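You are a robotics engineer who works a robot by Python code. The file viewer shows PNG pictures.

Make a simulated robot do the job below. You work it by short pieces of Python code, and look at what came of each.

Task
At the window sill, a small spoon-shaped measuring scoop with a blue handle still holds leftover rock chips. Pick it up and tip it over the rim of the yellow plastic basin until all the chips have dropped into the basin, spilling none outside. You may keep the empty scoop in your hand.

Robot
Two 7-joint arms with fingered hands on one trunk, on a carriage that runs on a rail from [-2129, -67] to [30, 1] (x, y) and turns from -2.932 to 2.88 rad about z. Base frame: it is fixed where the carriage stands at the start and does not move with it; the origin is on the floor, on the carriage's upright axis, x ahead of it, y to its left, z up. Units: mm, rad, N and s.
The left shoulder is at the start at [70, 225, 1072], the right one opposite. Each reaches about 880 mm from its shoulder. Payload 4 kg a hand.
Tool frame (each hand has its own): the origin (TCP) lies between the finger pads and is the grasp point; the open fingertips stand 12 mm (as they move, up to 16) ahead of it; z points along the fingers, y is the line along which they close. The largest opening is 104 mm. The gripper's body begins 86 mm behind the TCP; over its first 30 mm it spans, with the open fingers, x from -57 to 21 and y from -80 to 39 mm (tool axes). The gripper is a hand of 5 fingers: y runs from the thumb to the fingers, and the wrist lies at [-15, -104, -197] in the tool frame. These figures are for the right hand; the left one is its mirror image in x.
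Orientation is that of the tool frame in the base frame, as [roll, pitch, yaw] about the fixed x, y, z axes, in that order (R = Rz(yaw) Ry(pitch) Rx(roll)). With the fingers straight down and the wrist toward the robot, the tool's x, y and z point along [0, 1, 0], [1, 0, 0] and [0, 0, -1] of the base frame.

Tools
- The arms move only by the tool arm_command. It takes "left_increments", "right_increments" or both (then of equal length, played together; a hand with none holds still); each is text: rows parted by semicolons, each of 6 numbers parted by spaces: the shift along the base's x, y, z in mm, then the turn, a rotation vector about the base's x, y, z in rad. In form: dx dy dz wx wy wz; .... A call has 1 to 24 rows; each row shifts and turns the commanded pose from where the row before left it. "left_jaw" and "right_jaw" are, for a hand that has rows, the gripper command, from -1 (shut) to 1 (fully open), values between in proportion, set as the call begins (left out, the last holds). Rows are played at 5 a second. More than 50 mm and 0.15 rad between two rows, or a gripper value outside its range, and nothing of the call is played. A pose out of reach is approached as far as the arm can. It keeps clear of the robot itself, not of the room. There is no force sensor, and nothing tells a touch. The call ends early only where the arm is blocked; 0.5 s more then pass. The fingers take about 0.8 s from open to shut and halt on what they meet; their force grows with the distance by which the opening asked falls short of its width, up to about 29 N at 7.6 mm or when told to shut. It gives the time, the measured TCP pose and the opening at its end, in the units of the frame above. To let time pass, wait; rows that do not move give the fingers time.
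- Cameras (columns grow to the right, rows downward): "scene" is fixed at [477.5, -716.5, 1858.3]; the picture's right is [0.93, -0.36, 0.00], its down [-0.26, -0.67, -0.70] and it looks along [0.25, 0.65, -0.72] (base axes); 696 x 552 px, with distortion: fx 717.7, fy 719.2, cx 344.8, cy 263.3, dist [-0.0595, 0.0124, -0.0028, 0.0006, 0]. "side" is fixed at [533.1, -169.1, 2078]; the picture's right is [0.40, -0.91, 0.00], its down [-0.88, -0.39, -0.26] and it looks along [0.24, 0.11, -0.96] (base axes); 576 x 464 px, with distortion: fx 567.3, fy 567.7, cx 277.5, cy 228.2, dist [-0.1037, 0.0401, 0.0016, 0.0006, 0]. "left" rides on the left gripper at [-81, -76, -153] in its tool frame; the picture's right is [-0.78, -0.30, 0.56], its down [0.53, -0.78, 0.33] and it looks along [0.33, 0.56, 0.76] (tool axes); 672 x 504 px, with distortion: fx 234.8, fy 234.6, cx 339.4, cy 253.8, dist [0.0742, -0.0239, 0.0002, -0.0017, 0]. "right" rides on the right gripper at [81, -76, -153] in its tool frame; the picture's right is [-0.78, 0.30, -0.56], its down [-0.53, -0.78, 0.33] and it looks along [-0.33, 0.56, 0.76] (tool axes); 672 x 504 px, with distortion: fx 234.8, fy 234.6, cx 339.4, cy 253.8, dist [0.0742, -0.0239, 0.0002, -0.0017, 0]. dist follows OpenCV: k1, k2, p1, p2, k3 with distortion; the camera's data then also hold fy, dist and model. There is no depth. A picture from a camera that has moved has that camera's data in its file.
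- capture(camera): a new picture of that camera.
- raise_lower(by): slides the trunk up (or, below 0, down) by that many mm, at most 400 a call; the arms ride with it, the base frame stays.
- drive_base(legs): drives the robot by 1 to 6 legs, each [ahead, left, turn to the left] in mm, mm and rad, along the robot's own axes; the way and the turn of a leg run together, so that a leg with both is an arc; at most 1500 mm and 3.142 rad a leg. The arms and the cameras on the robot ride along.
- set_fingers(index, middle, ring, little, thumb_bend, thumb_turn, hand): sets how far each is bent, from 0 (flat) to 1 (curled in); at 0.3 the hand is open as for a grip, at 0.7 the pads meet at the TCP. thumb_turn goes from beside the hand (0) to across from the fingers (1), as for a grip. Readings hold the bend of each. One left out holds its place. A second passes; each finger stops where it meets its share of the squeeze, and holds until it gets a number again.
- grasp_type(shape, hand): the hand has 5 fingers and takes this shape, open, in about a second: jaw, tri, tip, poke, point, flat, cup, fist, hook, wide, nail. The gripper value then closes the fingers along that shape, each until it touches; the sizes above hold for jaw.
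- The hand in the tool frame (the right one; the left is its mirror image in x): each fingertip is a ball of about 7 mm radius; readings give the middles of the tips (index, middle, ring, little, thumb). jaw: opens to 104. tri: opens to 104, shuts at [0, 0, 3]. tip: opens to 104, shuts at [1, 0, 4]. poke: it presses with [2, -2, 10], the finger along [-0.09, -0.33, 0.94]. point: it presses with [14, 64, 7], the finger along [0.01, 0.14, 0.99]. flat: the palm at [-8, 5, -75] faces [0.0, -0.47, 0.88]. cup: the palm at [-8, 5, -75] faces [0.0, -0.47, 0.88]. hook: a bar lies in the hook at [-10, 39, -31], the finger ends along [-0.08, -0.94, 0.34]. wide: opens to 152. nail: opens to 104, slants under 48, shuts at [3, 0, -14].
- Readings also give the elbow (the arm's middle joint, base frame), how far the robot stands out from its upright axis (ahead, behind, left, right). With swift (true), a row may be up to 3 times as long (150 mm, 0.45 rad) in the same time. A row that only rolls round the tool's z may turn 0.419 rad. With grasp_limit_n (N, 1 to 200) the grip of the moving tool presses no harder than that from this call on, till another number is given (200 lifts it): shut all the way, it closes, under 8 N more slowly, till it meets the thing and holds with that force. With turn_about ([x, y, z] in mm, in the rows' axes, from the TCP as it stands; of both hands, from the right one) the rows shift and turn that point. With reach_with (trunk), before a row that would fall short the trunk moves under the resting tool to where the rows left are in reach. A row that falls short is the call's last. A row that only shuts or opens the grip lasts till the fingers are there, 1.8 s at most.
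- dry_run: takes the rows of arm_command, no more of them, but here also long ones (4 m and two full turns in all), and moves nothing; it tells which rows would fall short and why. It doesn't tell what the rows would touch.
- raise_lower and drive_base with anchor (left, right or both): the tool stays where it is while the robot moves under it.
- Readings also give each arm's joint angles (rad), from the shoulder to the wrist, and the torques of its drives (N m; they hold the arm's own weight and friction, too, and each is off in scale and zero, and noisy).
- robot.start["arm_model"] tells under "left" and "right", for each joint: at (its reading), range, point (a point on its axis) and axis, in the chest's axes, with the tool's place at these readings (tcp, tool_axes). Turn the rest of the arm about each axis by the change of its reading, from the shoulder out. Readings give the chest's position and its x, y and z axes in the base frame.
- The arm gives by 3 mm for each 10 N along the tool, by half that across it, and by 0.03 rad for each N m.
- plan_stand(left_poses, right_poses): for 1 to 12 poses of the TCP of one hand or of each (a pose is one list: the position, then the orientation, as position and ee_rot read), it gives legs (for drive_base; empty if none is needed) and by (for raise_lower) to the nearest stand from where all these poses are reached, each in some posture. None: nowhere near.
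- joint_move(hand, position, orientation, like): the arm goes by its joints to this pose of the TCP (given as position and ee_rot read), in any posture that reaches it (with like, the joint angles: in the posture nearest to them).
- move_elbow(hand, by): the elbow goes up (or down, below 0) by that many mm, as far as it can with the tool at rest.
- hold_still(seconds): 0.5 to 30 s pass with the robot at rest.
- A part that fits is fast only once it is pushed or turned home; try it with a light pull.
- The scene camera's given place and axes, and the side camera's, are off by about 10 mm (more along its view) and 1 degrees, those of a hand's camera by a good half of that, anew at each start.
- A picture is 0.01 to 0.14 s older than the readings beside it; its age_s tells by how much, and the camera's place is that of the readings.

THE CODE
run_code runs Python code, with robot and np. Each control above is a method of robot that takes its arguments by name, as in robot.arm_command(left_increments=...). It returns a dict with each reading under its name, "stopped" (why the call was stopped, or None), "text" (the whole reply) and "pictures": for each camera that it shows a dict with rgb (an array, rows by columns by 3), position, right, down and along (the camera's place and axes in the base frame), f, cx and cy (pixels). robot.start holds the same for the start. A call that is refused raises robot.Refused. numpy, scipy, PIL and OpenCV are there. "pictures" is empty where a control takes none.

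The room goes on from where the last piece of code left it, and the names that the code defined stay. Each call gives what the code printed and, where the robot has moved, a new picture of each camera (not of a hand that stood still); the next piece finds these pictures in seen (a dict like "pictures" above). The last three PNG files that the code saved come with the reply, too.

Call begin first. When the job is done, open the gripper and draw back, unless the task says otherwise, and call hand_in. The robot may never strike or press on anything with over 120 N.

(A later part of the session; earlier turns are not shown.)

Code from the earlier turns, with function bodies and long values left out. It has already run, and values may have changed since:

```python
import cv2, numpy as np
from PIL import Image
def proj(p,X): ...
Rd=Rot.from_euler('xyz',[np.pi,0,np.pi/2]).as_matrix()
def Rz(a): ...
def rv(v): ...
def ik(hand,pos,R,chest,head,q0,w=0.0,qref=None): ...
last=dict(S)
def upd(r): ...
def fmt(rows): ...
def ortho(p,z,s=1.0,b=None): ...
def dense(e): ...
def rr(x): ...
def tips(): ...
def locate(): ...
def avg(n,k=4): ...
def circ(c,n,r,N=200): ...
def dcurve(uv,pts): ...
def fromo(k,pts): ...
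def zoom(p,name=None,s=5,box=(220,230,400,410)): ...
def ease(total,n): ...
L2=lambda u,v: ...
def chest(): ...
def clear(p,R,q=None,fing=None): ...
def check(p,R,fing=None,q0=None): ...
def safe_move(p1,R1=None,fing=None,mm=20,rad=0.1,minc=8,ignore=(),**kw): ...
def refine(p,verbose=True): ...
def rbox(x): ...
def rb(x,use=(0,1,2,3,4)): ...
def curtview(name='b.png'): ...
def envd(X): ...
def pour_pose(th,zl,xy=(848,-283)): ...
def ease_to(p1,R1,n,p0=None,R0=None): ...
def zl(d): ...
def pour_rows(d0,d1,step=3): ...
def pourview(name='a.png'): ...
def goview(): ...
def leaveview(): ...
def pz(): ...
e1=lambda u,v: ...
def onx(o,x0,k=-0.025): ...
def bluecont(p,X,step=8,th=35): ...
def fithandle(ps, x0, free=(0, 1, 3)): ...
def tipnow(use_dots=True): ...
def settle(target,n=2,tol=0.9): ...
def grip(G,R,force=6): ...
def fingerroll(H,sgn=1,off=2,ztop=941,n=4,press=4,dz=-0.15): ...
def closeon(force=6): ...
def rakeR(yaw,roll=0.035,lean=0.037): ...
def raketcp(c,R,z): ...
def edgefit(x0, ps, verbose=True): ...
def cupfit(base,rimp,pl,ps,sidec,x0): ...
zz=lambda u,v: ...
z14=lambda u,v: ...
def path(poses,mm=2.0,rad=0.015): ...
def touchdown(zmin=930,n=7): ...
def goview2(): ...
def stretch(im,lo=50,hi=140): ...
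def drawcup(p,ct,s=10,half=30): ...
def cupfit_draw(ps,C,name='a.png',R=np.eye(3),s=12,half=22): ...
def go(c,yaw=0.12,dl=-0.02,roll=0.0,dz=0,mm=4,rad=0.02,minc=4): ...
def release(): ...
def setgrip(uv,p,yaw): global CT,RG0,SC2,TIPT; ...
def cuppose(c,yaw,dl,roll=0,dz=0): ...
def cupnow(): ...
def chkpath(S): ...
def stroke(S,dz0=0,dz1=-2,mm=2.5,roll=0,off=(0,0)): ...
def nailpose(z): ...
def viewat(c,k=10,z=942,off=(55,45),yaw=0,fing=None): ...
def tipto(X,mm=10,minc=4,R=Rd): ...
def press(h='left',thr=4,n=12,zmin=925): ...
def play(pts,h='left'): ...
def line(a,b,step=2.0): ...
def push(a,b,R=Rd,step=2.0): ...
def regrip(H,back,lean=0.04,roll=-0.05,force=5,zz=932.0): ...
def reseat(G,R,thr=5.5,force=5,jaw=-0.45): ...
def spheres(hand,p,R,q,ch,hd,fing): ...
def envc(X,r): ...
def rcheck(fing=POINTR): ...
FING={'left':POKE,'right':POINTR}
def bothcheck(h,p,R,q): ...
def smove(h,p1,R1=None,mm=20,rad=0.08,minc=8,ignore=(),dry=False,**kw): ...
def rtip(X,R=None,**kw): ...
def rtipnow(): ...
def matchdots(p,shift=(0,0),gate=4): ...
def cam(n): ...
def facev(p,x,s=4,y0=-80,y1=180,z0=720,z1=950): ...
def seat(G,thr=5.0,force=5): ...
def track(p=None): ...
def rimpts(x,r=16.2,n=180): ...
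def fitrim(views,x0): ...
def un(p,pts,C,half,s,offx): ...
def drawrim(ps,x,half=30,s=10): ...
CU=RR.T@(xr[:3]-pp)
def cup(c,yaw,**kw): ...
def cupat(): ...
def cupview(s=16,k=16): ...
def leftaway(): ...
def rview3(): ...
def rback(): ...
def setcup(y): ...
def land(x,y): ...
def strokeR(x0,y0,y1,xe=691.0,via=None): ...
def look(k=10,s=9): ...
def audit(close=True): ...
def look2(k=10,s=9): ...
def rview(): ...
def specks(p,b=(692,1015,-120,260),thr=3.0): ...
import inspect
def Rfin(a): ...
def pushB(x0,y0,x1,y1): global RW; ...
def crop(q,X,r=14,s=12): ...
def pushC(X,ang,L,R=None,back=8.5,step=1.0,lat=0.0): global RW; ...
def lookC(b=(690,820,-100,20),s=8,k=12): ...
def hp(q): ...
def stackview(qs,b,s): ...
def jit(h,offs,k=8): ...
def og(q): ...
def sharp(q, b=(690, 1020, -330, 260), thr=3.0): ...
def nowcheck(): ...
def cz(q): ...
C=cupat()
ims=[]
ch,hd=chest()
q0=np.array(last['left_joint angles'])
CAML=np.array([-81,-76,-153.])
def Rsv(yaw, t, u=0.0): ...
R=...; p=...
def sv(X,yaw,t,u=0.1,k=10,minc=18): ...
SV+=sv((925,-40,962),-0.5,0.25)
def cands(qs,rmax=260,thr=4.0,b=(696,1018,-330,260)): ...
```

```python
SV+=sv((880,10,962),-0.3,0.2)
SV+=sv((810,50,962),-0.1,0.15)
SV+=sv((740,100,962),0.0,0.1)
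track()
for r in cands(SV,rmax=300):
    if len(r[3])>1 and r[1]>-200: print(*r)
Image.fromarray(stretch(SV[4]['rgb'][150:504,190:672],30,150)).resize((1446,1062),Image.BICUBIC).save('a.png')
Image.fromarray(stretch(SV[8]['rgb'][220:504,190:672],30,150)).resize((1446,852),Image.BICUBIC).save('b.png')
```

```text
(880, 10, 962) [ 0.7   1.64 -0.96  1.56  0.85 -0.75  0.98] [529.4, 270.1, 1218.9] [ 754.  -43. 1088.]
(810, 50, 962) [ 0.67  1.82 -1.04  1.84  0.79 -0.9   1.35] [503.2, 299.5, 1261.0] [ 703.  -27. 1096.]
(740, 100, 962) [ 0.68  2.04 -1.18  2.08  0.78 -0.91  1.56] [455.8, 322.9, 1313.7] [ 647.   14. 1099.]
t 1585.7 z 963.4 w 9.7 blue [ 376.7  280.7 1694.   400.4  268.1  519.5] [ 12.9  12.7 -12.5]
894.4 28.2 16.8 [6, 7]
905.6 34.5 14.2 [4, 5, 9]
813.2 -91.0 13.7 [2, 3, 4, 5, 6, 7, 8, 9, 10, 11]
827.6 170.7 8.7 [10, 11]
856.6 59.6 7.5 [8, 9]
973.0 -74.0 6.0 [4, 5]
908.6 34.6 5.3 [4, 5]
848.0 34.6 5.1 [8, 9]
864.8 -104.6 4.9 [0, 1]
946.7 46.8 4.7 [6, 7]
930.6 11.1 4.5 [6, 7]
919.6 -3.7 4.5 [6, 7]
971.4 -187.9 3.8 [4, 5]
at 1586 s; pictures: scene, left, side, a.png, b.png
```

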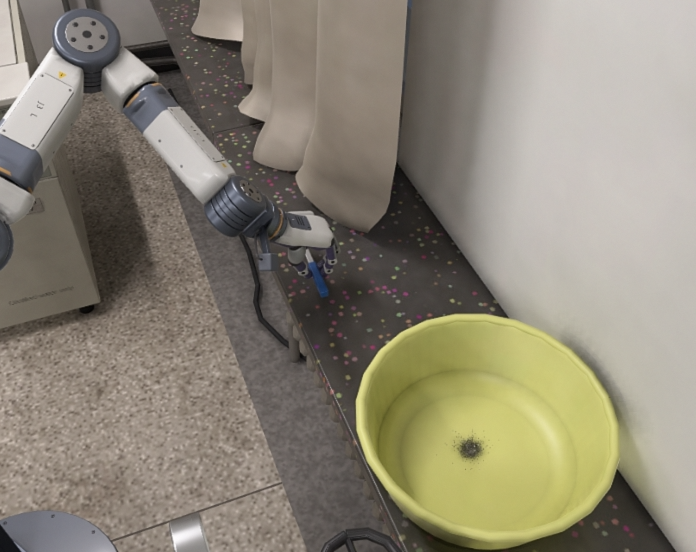

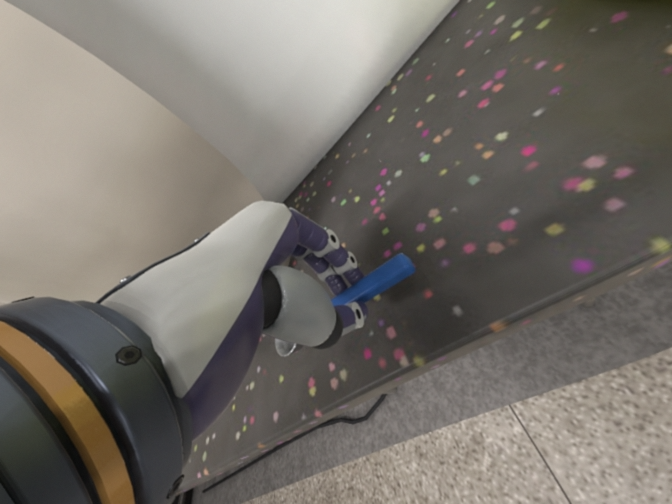

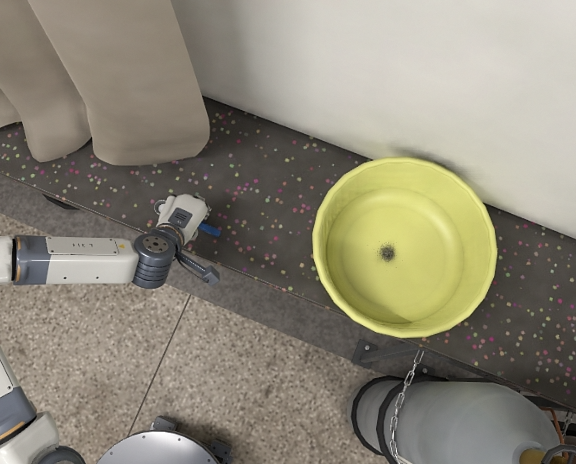

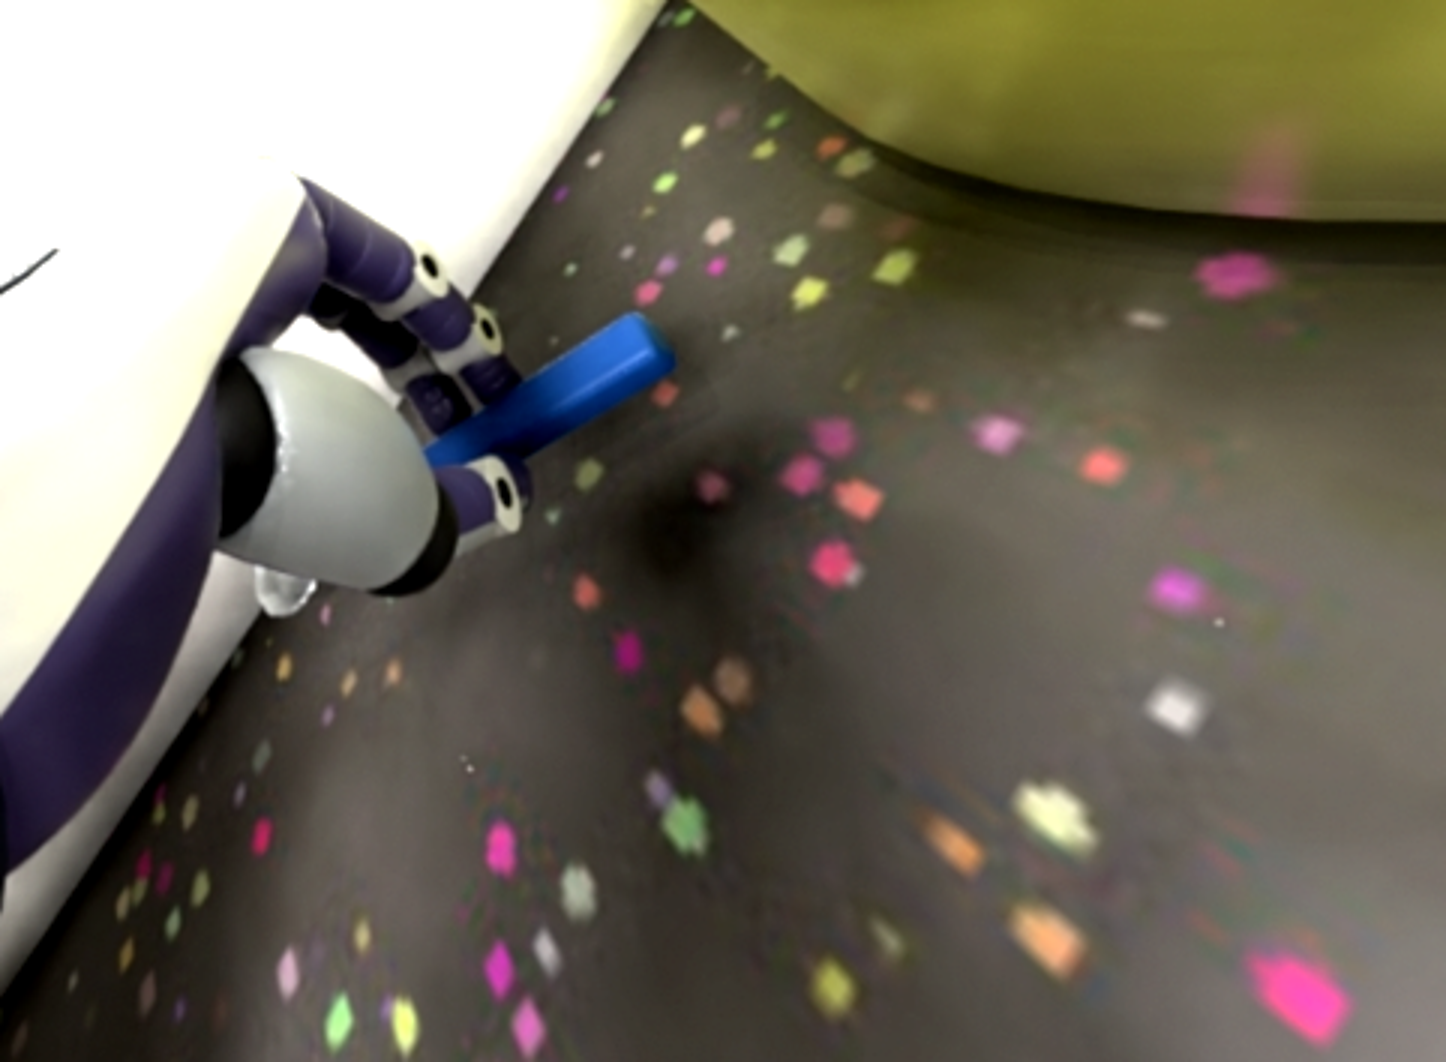

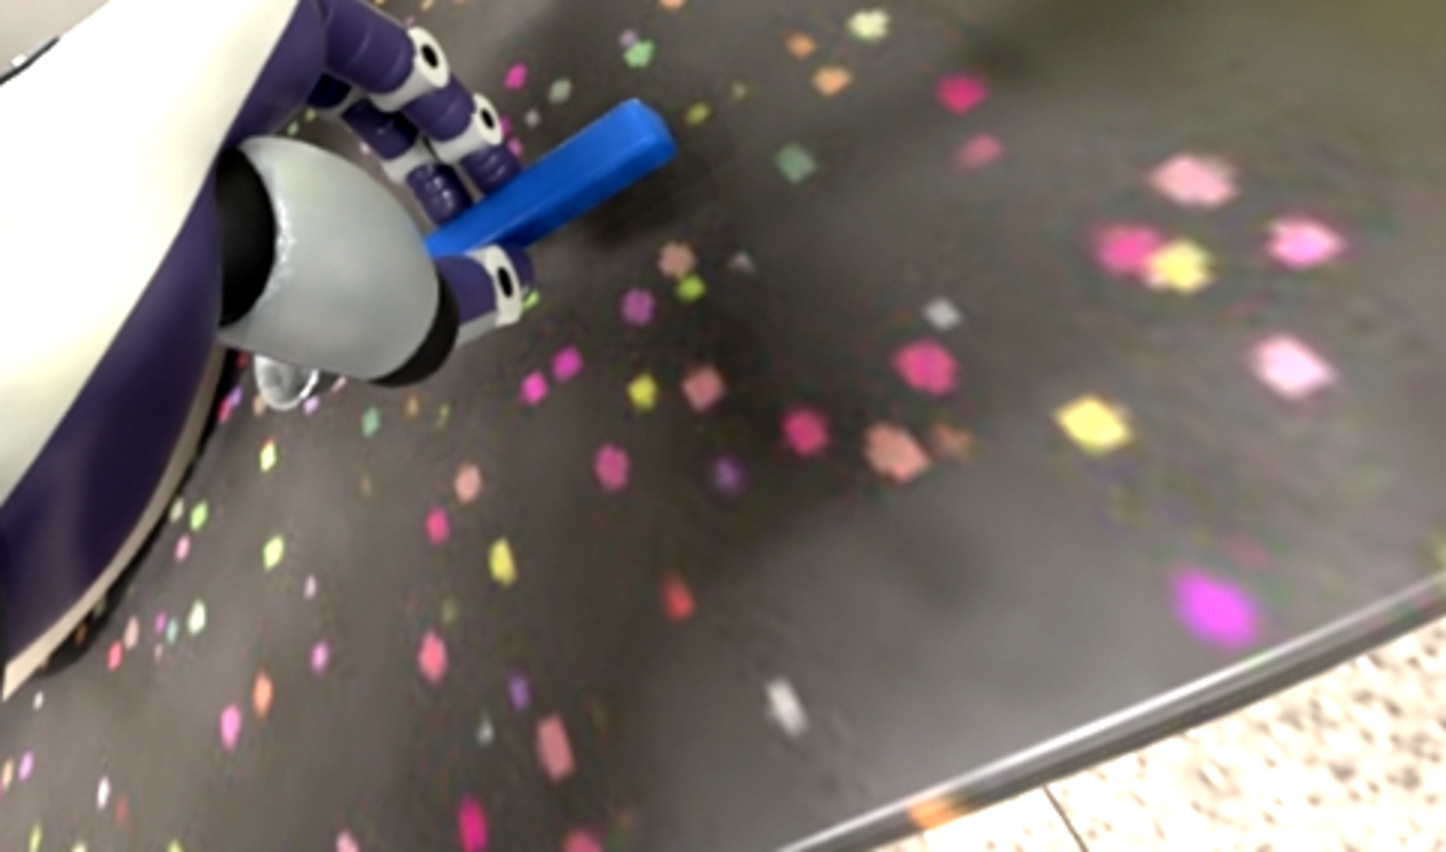

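```python
FN=np.array([[-4,12,-12,8],[0,-12,-12,8],[-6,38,-30,12],[0,-32,-30,14],[12,30,-40,14],[28,20,-50,14],[42,20,-55,14]],float)
F0=FING['left'].copy();FING['left']=FN
ch,hd=chest();q0=np.array(last['left_joint angles'])
try:
  for X in [(907,34.6,922),(813,-91,922)]:
    for yaw in [-0.6,-0.3,0,0.2,0.4]:
        R=Rz(yaw)@Rd;p=np.array(X,float);q,e=ik('left',p,R,ch,hd,q0);print(X,yaw,round(e,1),q.round(2),bothcheck('left',p,R,q))
finally: FING['left']=F0
```

```text
(907, 34.6, 922) -0.6 0.0 [ 0.76  1.5  -0.97  1.09  1.69 -0.72 -0.12] {'sill': 6, 'wall': 58, 'curt': -9, 'basin': 111, 'cyl': 446, 'reg': 512, 'LR': 560}
(907, 34.6, 922) -0.3 0.0 [ 0.82  1.51 -1.04  1.21  1.33 -0.76  0.47] {'sill': 6, 'wall': 65, 'curt': 23, 'basin': 80, 'cyl': 421, 'reg': 512, 'LR': 561}
(907, 34.6, 922) 0 0.0 [ 0.87  1.48 -1.05  1.25  1.06 -0.92  0.92] {'sill': 6, 'wall': 69, 'curt': 47, 'basin': 53, 'cyl': 406, 'reg': 509, 'LR': 558}
(907, 34.6, 922) 0.2 0.0 [ 0.91  1.44 -1.06  1.25  0.95 -1.07  1.14] {'sill': 6, 'wall': 68, 'curt': 56, 'basin': 40, 'cyl': 402, 'reg': 505, 'LR': 554}
(907, 34.6, 922) 0.4 0.0 [ 0.95  1.38 -1.07  1.22  0.88 -1.21  1.32] {'sill': 6, 'wall': 69, 'curt': 60, 'basin': 32, 'cyl': 404, 'reg': 500, 'LR': 549}
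(813, -91, 922) -0.6 0.0 [ 0.87  1.47 -1.06  1.55  1.17 -0.81  0.57] {'sill': 6, 'wall': 157, 'curt': 148, 'basin': 1, 'cyl': 296, 'reg': 397, 'LR': 557}
(813, -91, 922) -0.3 0.0 [ 0.91  1.43 -1.08  1.6   0.94 -1.    1.  ] {'sill': 6, 'wall': 164, 'curt': 165, 'basin': 6, 'cyl': 269, 'reg': 380, 'LR': 554}
(813, -91, 922) 0 0.0 [ 0.95  1.37 -1.09  1.6   0.82 -1.23  1.31] {'sill': 6, 'wall': 168, 'curt': 168, 'basin': 10, 'cyl': 252, 'reg': 372, 'LR': 547}
(813, -91, 922) 0.2 0.0 [ 0.99  1.31 -1.1   1.57  0.78 -1.38  1.48] {'sill': 6, 'wall': 167, 'curt': 169, 'basin': 9, 'cyl': 247, 'reg': 370, 'LR': 541}
(813, -91, 922) 0.4 0.0 [ 1.03  1.25 -1.12  1.52  0.76 -1.52  1.63] {'sill': 6, 'wall': 168, 'curt': 171, 'basin': 0, 'cyl': 247, 'reg': 356, 'LR': 535}
at 1586 s; pictures: none, as the robot has not moved
```

```python
s0=robot.start['pictures']
ims=[]
for c in ('scene','side'):
    q=cam(c);u,v=proj(q,[820,40,930])[0].astype(int);ims.append(np.array(Image.fromarray(s0[c]['rgb'][v-75:v+75,u-75:u+75]).resize((900,900),Image.BICUBIC)))
    if c=='side':
        qq=dict(q);qq['rgb']=s0[c]['rgb'];Image.fromarray(stretch(ortho(qq,935,3,(690,1000,-120,200)),20,180)).save('b.png')
Image.fromarray(np.hstack(ims)).save('a.png')
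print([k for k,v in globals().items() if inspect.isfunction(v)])
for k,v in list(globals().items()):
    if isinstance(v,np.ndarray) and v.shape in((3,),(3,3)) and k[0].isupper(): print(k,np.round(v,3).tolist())
```

```text
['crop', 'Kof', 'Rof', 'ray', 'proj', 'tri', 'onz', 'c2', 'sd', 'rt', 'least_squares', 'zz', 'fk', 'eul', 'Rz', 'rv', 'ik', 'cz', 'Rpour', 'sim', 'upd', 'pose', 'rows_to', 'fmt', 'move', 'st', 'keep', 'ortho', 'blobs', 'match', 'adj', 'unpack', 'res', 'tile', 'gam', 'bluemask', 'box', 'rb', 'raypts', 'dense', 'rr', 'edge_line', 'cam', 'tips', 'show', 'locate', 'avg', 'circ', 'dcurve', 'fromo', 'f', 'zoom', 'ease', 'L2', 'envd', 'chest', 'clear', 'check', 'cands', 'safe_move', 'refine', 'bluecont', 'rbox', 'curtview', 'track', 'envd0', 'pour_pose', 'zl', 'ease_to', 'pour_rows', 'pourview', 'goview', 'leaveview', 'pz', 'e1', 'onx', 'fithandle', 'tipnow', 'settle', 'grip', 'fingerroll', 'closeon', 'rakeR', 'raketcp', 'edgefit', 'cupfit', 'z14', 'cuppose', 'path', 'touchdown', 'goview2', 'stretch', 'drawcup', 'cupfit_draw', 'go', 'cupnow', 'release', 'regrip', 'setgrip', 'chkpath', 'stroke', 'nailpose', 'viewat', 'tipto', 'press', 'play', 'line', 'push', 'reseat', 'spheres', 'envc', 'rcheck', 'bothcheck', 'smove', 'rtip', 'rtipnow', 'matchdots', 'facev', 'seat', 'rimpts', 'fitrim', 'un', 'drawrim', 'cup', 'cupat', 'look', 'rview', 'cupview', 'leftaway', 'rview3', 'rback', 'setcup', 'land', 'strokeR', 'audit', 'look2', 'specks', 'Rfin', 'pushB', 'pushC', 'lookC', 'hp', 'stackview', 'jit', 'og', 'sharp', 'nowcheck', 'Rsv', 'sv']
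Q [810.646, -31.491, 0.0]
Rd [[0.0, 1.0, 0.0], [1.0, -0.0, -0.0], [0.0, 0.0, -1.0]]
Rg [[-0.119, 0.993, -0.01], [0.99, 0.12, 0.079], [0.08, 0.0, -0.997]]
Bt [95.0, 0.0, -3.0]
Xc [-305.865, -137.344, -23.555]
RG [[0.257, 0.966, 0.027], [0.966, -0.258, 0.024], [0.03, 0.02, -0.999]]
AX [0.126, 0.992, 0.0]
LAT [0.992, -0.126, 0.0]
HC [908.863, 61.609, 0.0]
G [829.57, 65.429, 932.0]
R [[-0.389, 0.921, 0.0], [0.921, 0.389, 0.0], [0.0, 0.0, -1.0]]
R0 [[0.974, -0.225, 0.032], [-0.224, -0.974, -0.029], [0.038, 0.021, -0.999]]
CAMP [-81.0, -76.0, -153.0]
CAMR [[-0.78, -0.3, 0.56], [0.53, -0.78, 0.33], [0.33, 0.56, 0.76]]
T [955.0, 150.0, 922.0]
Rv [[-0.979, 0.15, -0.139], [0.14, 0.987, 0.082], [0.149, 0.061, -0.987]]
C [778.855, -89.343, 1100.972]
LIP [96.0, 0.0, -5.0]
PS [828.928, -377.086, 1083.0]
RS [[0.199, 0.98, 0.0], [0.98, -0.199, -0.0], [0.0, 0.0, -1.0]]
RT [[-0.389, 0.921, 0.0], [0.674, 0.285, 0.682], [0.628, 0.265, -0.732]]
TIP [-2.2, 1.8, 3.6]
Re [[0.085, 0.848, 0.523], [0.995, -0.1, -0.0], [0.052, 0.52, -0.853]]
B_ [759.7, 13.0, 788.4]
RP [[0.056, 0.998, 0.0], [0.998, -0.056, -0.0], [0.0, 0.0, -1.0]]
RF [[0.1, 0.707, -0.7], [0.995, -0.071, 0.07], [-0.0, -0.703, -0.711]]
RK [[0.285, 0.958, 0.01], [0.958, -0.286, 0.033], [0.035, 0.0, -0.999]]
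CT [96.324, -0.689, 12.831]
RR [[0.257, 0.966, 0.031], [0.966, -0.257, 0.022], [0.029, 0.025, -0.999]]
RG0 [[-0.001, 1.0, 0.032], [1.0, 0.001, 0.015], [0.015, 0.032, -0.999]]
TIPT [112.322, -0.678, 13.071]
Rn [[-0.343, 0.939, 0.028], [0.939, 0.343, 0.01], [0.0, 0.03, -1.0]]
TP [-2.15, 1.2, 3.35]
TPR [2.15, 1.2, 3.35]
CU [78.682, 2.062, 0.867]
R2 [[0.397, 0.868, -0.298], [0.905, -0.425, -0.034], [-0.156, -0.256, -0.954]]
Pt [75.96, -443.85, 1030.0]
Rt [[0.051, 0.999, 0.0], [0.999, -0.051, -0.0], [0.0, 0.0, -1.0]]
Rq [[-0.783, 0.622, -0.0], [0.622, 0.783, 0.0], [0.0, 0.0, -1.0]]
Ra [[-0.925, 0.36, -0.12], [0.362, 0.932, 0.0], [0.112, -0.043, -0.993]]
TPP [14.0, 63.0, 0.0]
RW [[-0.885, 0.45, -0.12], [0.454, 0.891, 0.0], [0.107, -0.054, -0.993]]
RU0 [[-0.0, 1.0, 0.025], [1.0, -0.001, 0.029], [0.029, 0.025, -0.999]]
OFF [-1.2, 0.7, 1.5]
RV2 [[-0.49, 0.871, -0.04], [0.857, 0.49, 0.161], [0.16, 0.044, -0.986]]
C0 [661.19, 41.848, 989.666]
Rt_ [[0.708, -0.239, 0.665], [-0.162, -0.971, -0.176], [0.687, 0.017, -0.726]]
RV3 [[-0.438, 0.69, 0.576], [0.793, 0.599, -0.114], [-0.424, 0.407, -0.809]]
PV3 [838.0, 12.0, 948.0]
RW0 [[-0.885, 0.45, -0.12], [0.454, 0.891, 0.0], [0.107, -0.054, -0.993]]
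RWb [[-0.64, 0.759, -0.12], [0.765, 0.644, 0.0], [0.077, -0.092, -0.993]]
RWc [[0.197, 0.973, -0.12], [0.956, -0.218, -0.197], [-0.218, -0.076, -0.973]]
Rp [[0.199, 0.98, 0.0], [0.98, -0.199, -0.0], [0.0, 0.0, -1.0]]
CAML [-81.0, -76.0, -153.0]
at 1586 s; pictures: b.png, a.png
```

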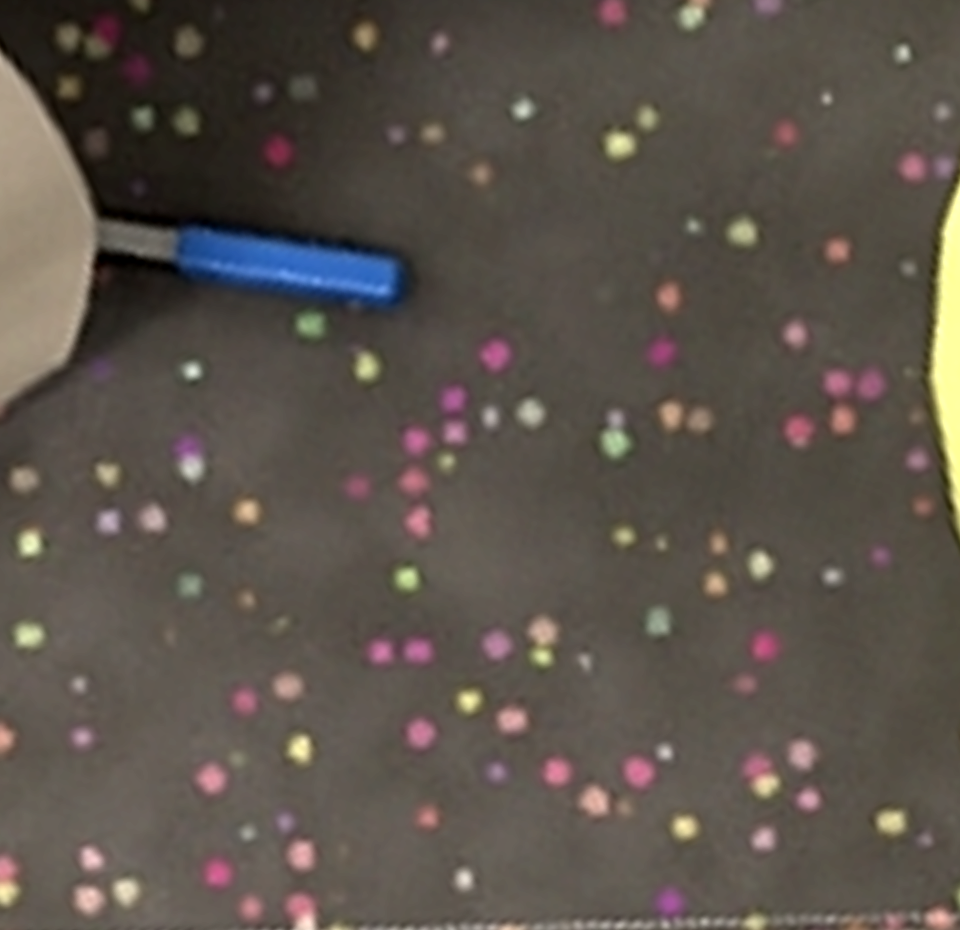

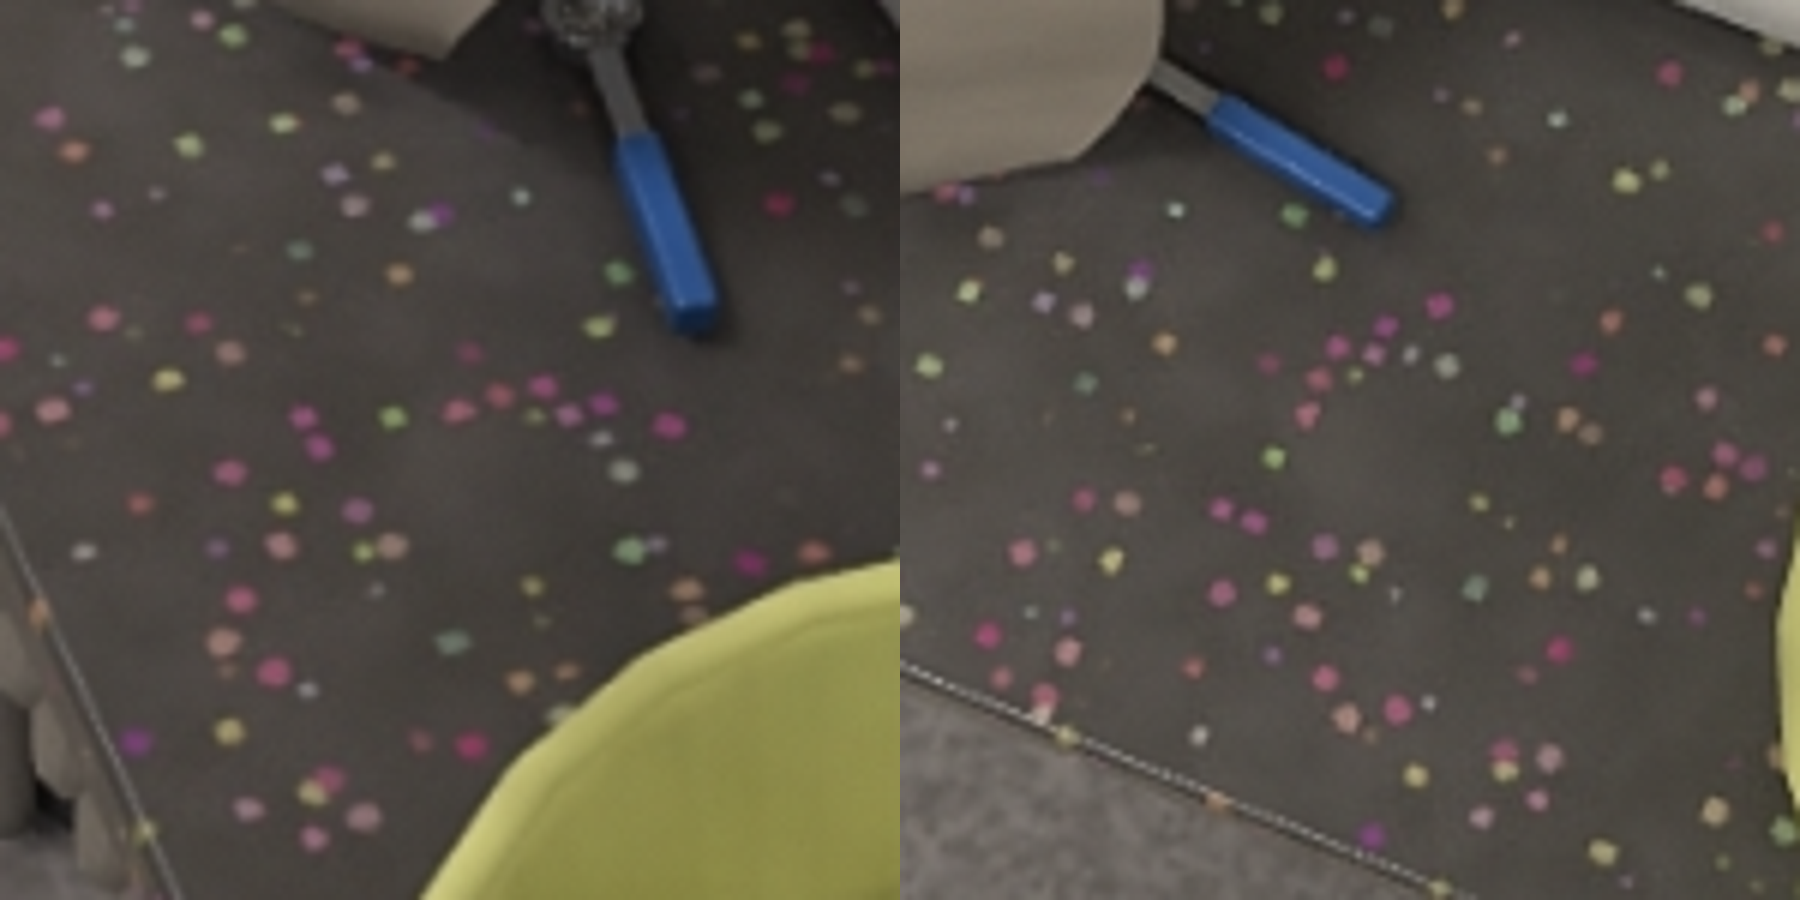

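```python
src,ln=inspect.findsource(nailpose);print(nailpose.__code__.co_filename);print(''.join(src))
for f_ in (viewat,tipto):
    print('-----',f_.__code__.co_filename);print(''.join(inspect.findsource(f_)[0]))
```

```text
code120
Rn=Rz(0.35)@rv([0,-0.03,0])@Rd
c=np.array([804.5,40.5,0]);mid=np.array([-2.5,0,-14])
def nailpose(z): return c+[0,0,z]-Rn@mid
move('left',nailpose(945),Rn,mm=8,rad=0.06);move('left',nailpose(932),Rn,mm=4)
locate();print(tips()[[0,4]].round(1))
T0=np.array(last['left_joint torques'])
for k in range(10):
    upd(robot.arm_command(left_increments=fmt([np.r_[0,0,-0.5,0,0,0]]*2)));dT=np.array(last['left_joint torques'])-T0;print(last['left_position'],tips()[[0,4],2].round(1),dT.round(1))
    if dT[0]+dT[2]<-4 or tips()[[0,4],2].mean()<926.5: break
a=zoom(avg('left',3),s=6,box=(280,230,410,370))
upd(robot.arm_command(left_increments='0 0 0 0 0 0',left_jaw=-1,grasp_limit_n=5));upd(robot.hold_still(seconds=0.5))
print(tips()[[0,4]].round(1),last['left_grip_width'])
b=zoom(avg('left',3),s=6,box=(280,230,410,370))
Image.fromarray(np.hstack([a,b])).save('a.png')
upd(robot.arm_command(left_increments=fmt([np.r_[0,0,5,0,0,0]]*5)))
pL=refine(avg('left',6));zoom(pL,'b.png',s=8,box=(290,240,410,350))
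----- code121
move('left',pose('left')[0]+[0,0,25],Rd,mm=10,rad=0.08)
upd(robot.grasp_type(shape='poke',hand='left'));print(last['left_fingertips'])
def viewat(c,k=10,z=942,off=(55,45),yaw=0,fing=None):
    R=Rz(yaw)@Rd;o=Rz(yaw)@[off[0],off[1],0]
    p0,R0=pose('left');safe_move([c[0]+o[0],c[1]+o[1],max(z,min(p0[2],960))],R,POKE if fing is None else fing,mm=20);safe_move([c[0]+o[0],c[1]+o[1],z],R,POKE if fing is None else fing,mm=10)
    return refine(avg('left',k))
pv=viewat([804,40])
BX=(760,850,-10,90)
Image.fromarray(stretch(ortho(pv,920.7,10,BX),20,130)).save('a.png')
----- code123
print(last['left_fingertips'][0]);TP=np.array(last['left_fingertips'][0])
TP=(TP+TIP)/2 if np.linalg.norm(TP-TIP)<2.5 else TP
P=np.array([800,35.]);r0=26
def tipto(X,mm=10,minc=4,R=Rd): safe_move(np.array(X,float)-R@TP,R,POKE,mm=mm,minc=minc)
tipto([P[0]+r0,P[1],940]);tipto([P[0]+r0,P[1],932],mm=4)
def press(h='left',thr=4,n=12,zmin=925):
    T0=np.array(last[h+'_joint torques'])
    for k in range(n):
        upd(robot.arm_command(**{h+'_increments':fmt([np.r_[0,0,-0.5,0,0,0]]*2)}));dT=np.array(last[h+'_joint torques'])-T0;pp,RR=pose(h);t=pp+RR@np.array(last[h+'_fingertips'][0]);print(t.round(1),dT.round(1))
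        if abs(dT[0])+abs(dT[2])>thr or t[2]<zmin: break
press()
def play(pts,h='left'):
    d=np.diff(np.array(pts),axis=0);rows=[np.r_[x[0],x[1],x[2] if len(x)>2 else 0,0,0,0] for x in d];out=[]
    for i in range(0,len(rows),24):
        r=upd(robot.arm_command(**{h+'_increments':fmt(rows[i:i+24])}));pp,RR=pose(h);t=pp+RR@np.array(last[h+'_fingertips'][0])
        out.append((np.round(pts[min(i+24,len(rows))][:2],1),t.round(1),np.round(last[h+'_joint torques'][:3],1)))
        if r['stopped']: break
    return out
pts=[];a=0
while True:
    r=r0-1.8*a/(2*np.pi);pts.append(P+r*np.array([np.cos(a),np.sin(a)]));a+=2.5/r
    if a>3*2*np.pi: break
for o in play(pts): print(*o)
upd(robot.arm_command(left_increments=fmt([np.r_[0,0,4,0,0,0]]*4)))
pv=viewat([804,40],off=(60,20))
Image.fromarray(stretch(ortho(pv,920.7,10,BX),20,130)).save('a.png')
at 1586 s; pictures: none, as the robot has not moved
```

```python
SV2=[]
SV2+=sv((830,40,962),-0.2,0.2,0.1)
smove('left',(925,0,968),Rsv(-0.45,0.25,0.2),dry=True)
SV2+=sv((925,0,968),-0.45,0.25,0.2,minc=25)
SV2+=sv((935,-5,968),-0.45,0.25,0.2,minc=25)
for r in cands(SV2[2:],rmax=380,thr=3.0):
    if len(r[3])>2 and r[1]>-200: print(*r)
b=(850,1025,-10,240);s=4
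Image.fromarray(stretch(np.mean([ortho(q,920.7,s,b) for q in SV2[2:]],0).astype(np.uint8),15,130)).save('a.png')
Image.fromarray(stretch(SV2[4]['rgb'][330:504,170:420],20,130)).resize((1500,1044),Image.BICUBIC).save('b.png')
track()
```

```text
(830, 40, 962) [ 0.66  1.8  -1.04  1.79  0.74 -0.8   1.3 ] [504.9, 297.1, 1259.8] [ 711.  -27. 1093.]
{'sill': 26, 'wall': 62, 'curt': 62, 'basin': 59, 'cyl': 372, 'reg': 458, 'LR': 563} 0.0 [ 0.72  1.53 -0.9   1.38  0.87 -0.67  0.69]
(925, 0, 968) [ 0.7   1.53 -0.88  1.38  0.87 -0.67  0.68] [544.3, 251.4, 1189.2] [ 784.  -45. 1081.]
(935, -5, 968) [ 0.73  1.49 -0.86  1.32  0.89 -0.7   0.62] [545.4, 242.4, 1181.2] [ 794.  -50. 1081.]
904.8 34.0 13.8 [0, 1, 2, 3]
908.6 34.6 7.5 [0, 1, 2, 3]
t 1593.4 z 968.3 w 9.7 blue [ 376.1  280.6 1647.   399.9  268.1  489.1] [ 12.9  12.7 -12.5]
at 1593 s; pictures: scene, left, side, a.png, b.png
```

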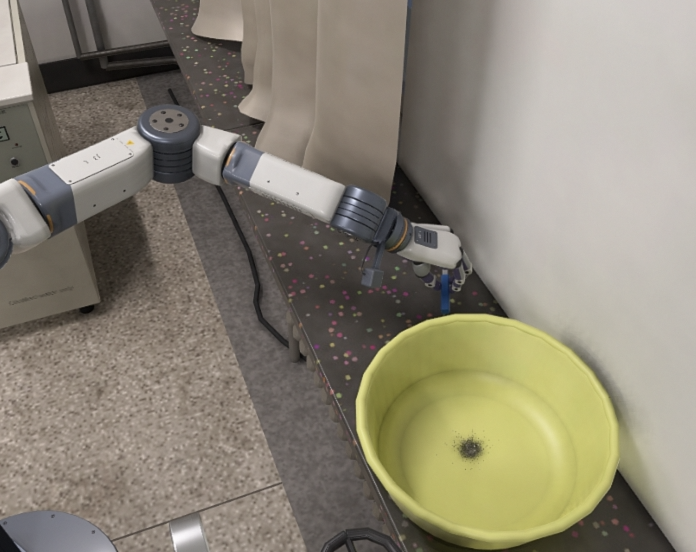

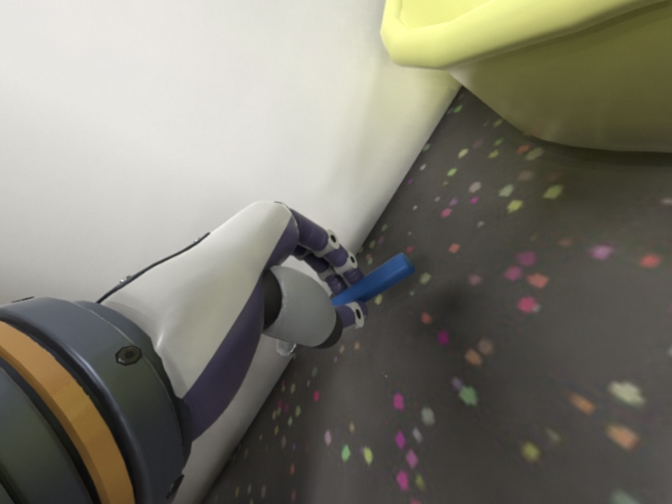

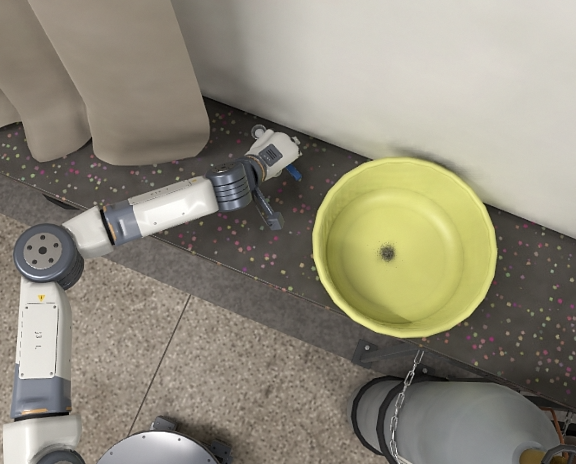

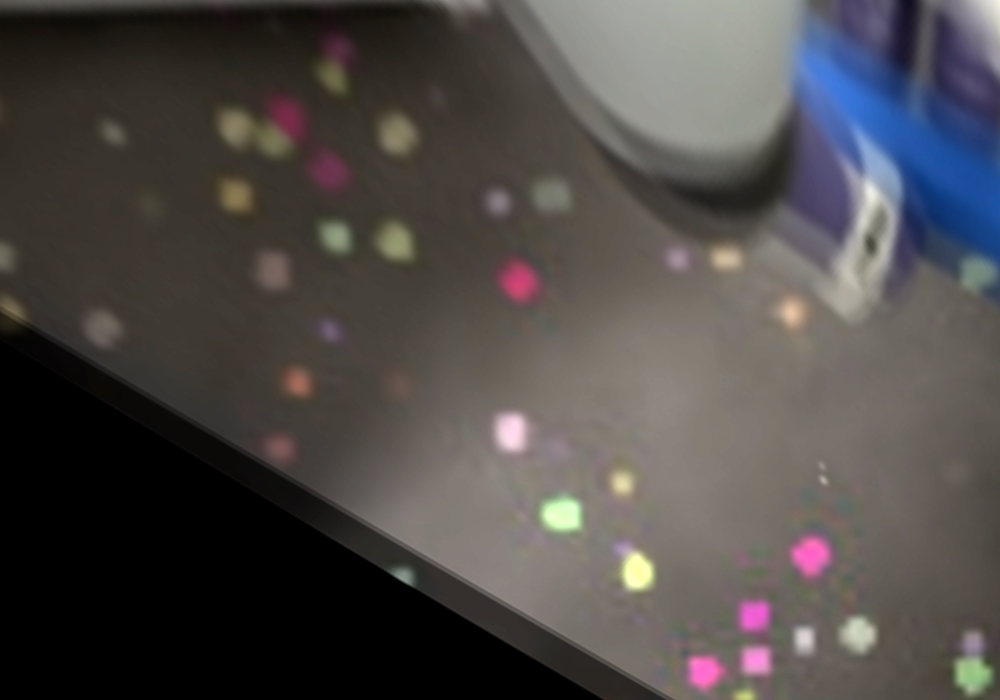

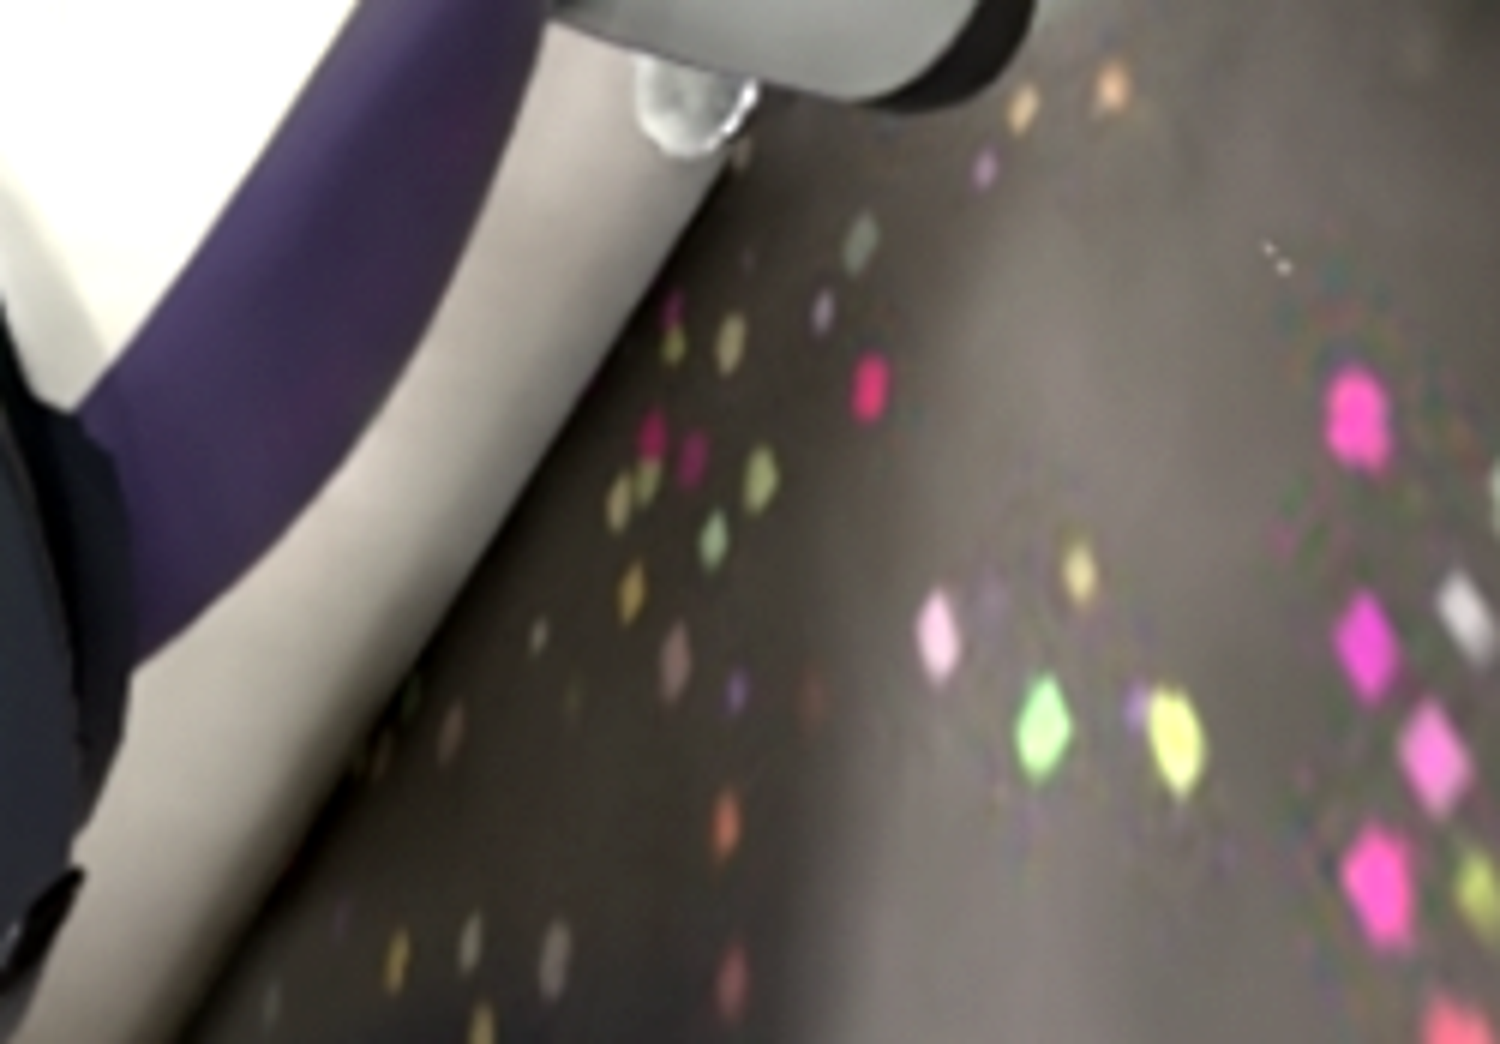

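```python
smove('left',(830,10,990),Rsv(-0.4,0.15,0.1),mm=10,rad=0.05,minc=25)
cup([760,70,1040],-0.8,mm=10,rad=0.05,minc=25)
cup([690,30,1080],-1.4,mm=10,rad=0.05,minc=25)
cup([660,20,1100],-1.8,mm=10,rad=0.05,minc=25);nowcheck()
upd(robot.hold_still(seconds=2));track();C=cupat();ims=[]
cur={c:avg(c,10) for c in ('scene','side')}
for c,q in cur.items():
    u,v=proj(q,C)[0].astype(int);ims.append(np.array(Image.fromarray(stretch(q['rgb'][v-18:v+18,u-18:u+18],10,190)).resize((720,720),Image.BICUBIC)))
Image.fromarray(np.hstack(ims)).save('a.png')
Image.fromarray(np.hstack([s0['scene']['rgb'],cur['scene']['rgb'].astype(np.uint8)])).save('b.png')
Image.fromarray(np.hstack([s0['side']['rgb'],cur['side']['rgb'].astype(np.uint8)])).save('c.png')
```

```text
None elbow [400.2, 377.6, 1264.0] {'sill': 193, 'wall': 342, 'curt': 142, 'basin': 220, 'cyl': 412, 'reg': 449, 'LR': 590}
t 1606.4 z 1099.5 w 11.1 blue [ 376.3  279.3 1837.9  400.2  265.8  542.9] [ 12.9  12.7 -11.5]
at 1606 s; pictures: scene, left, side, a.png, b.png, c.png
```

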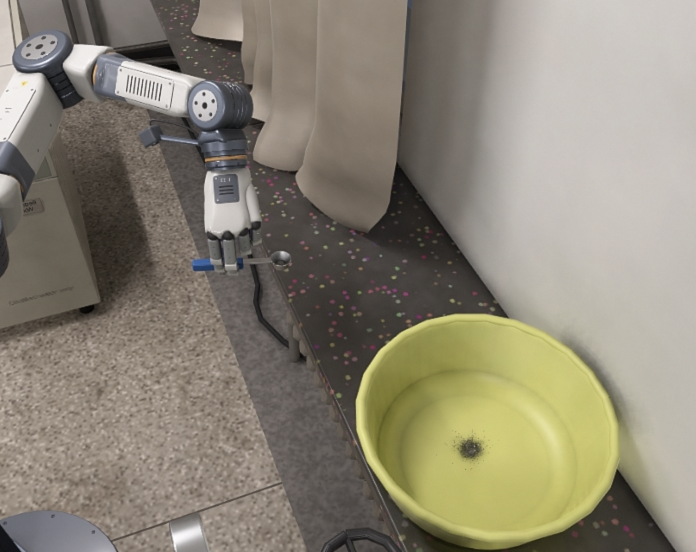

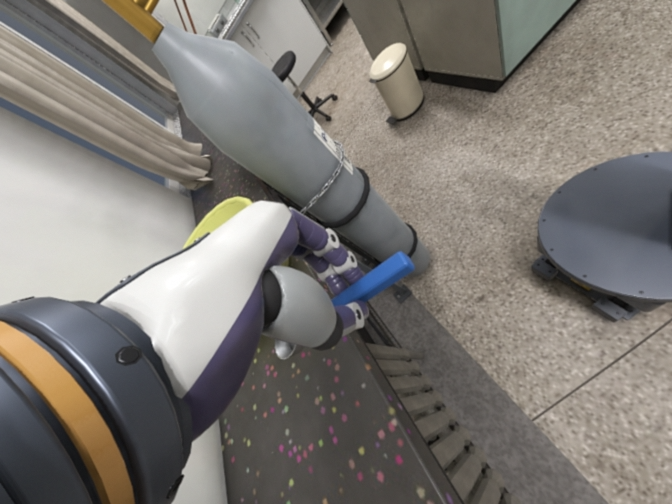

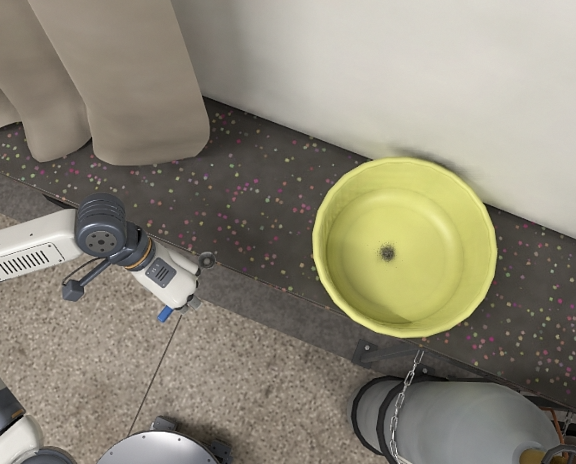

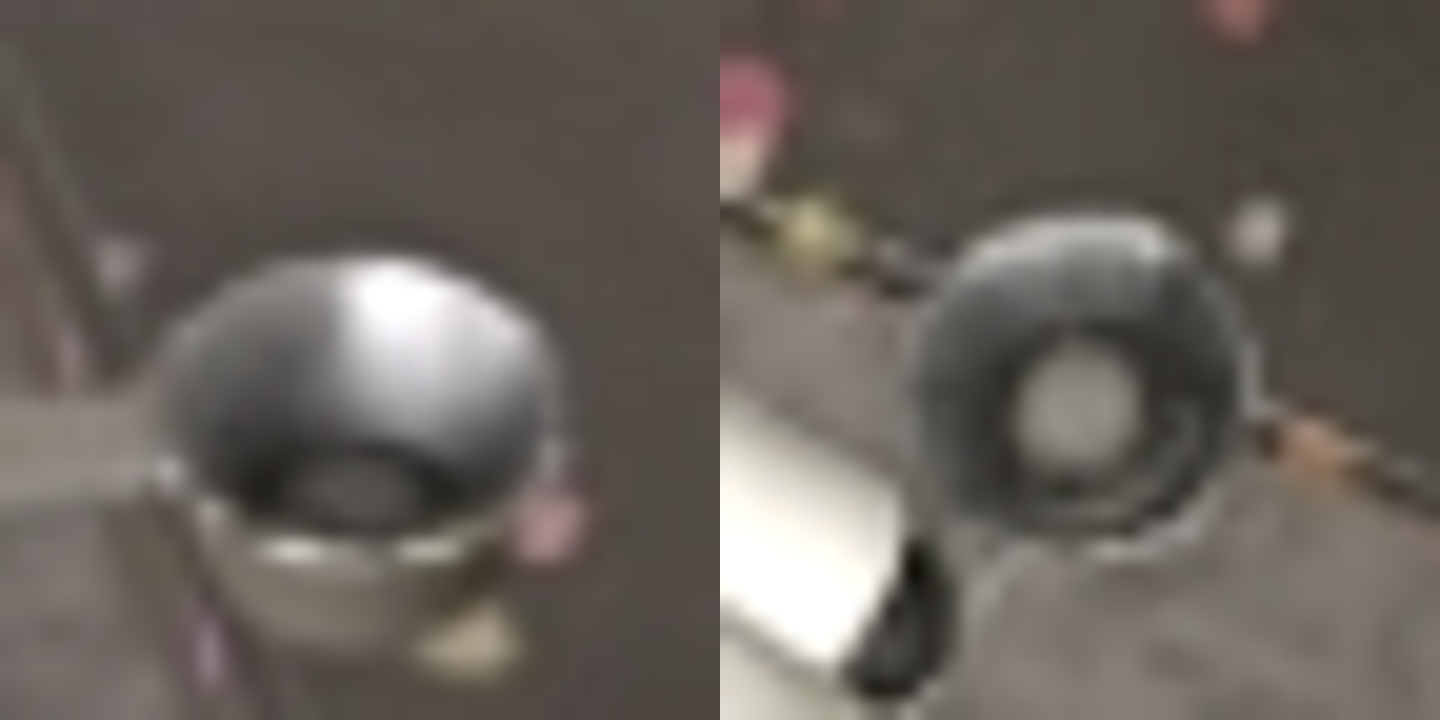

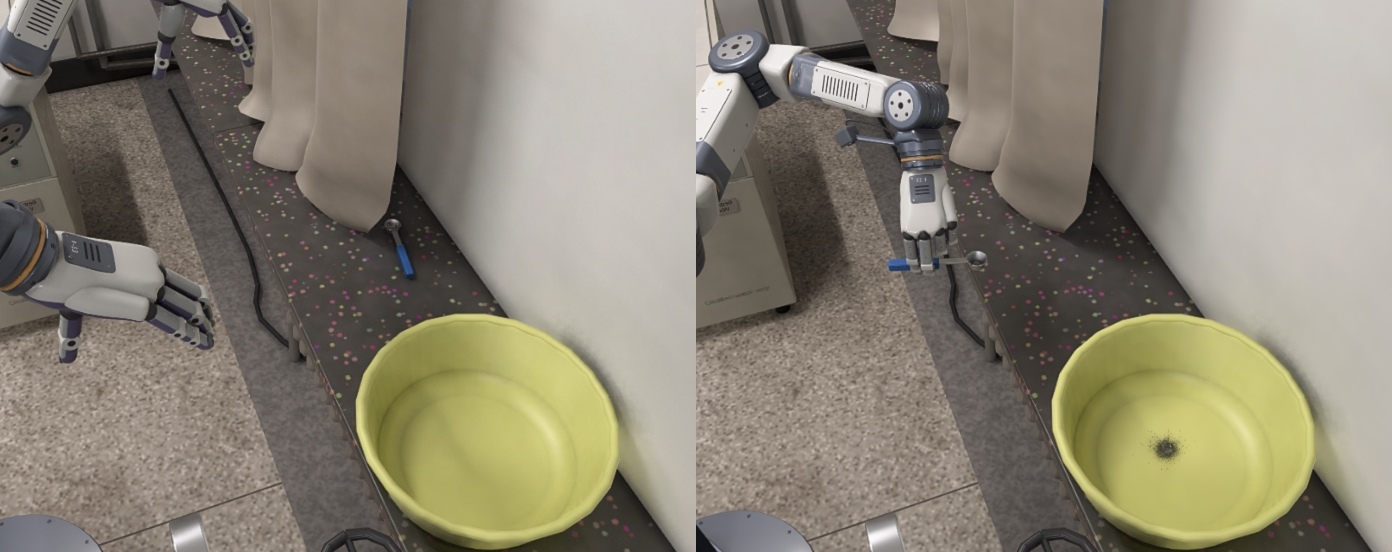

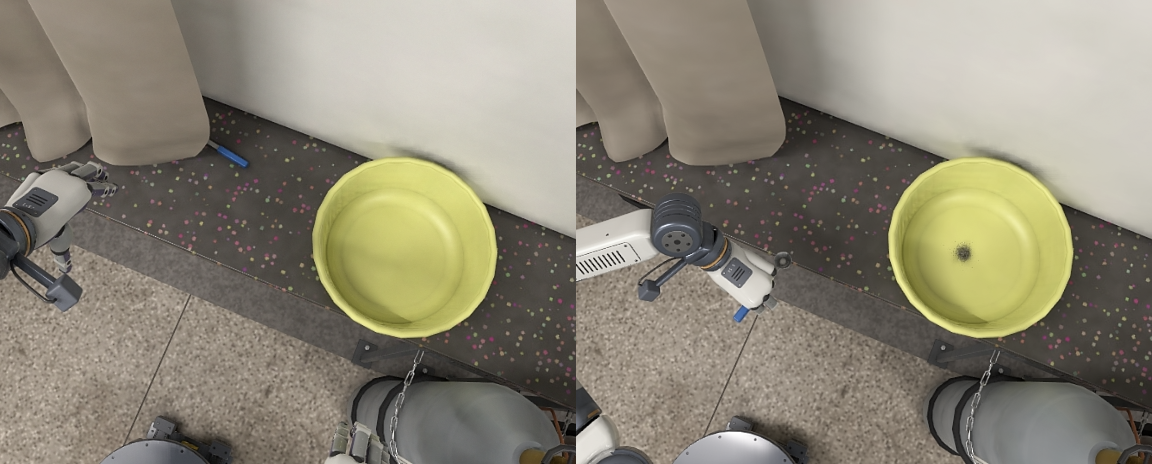

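Request:
hand_in()

```text
Handed in.
```

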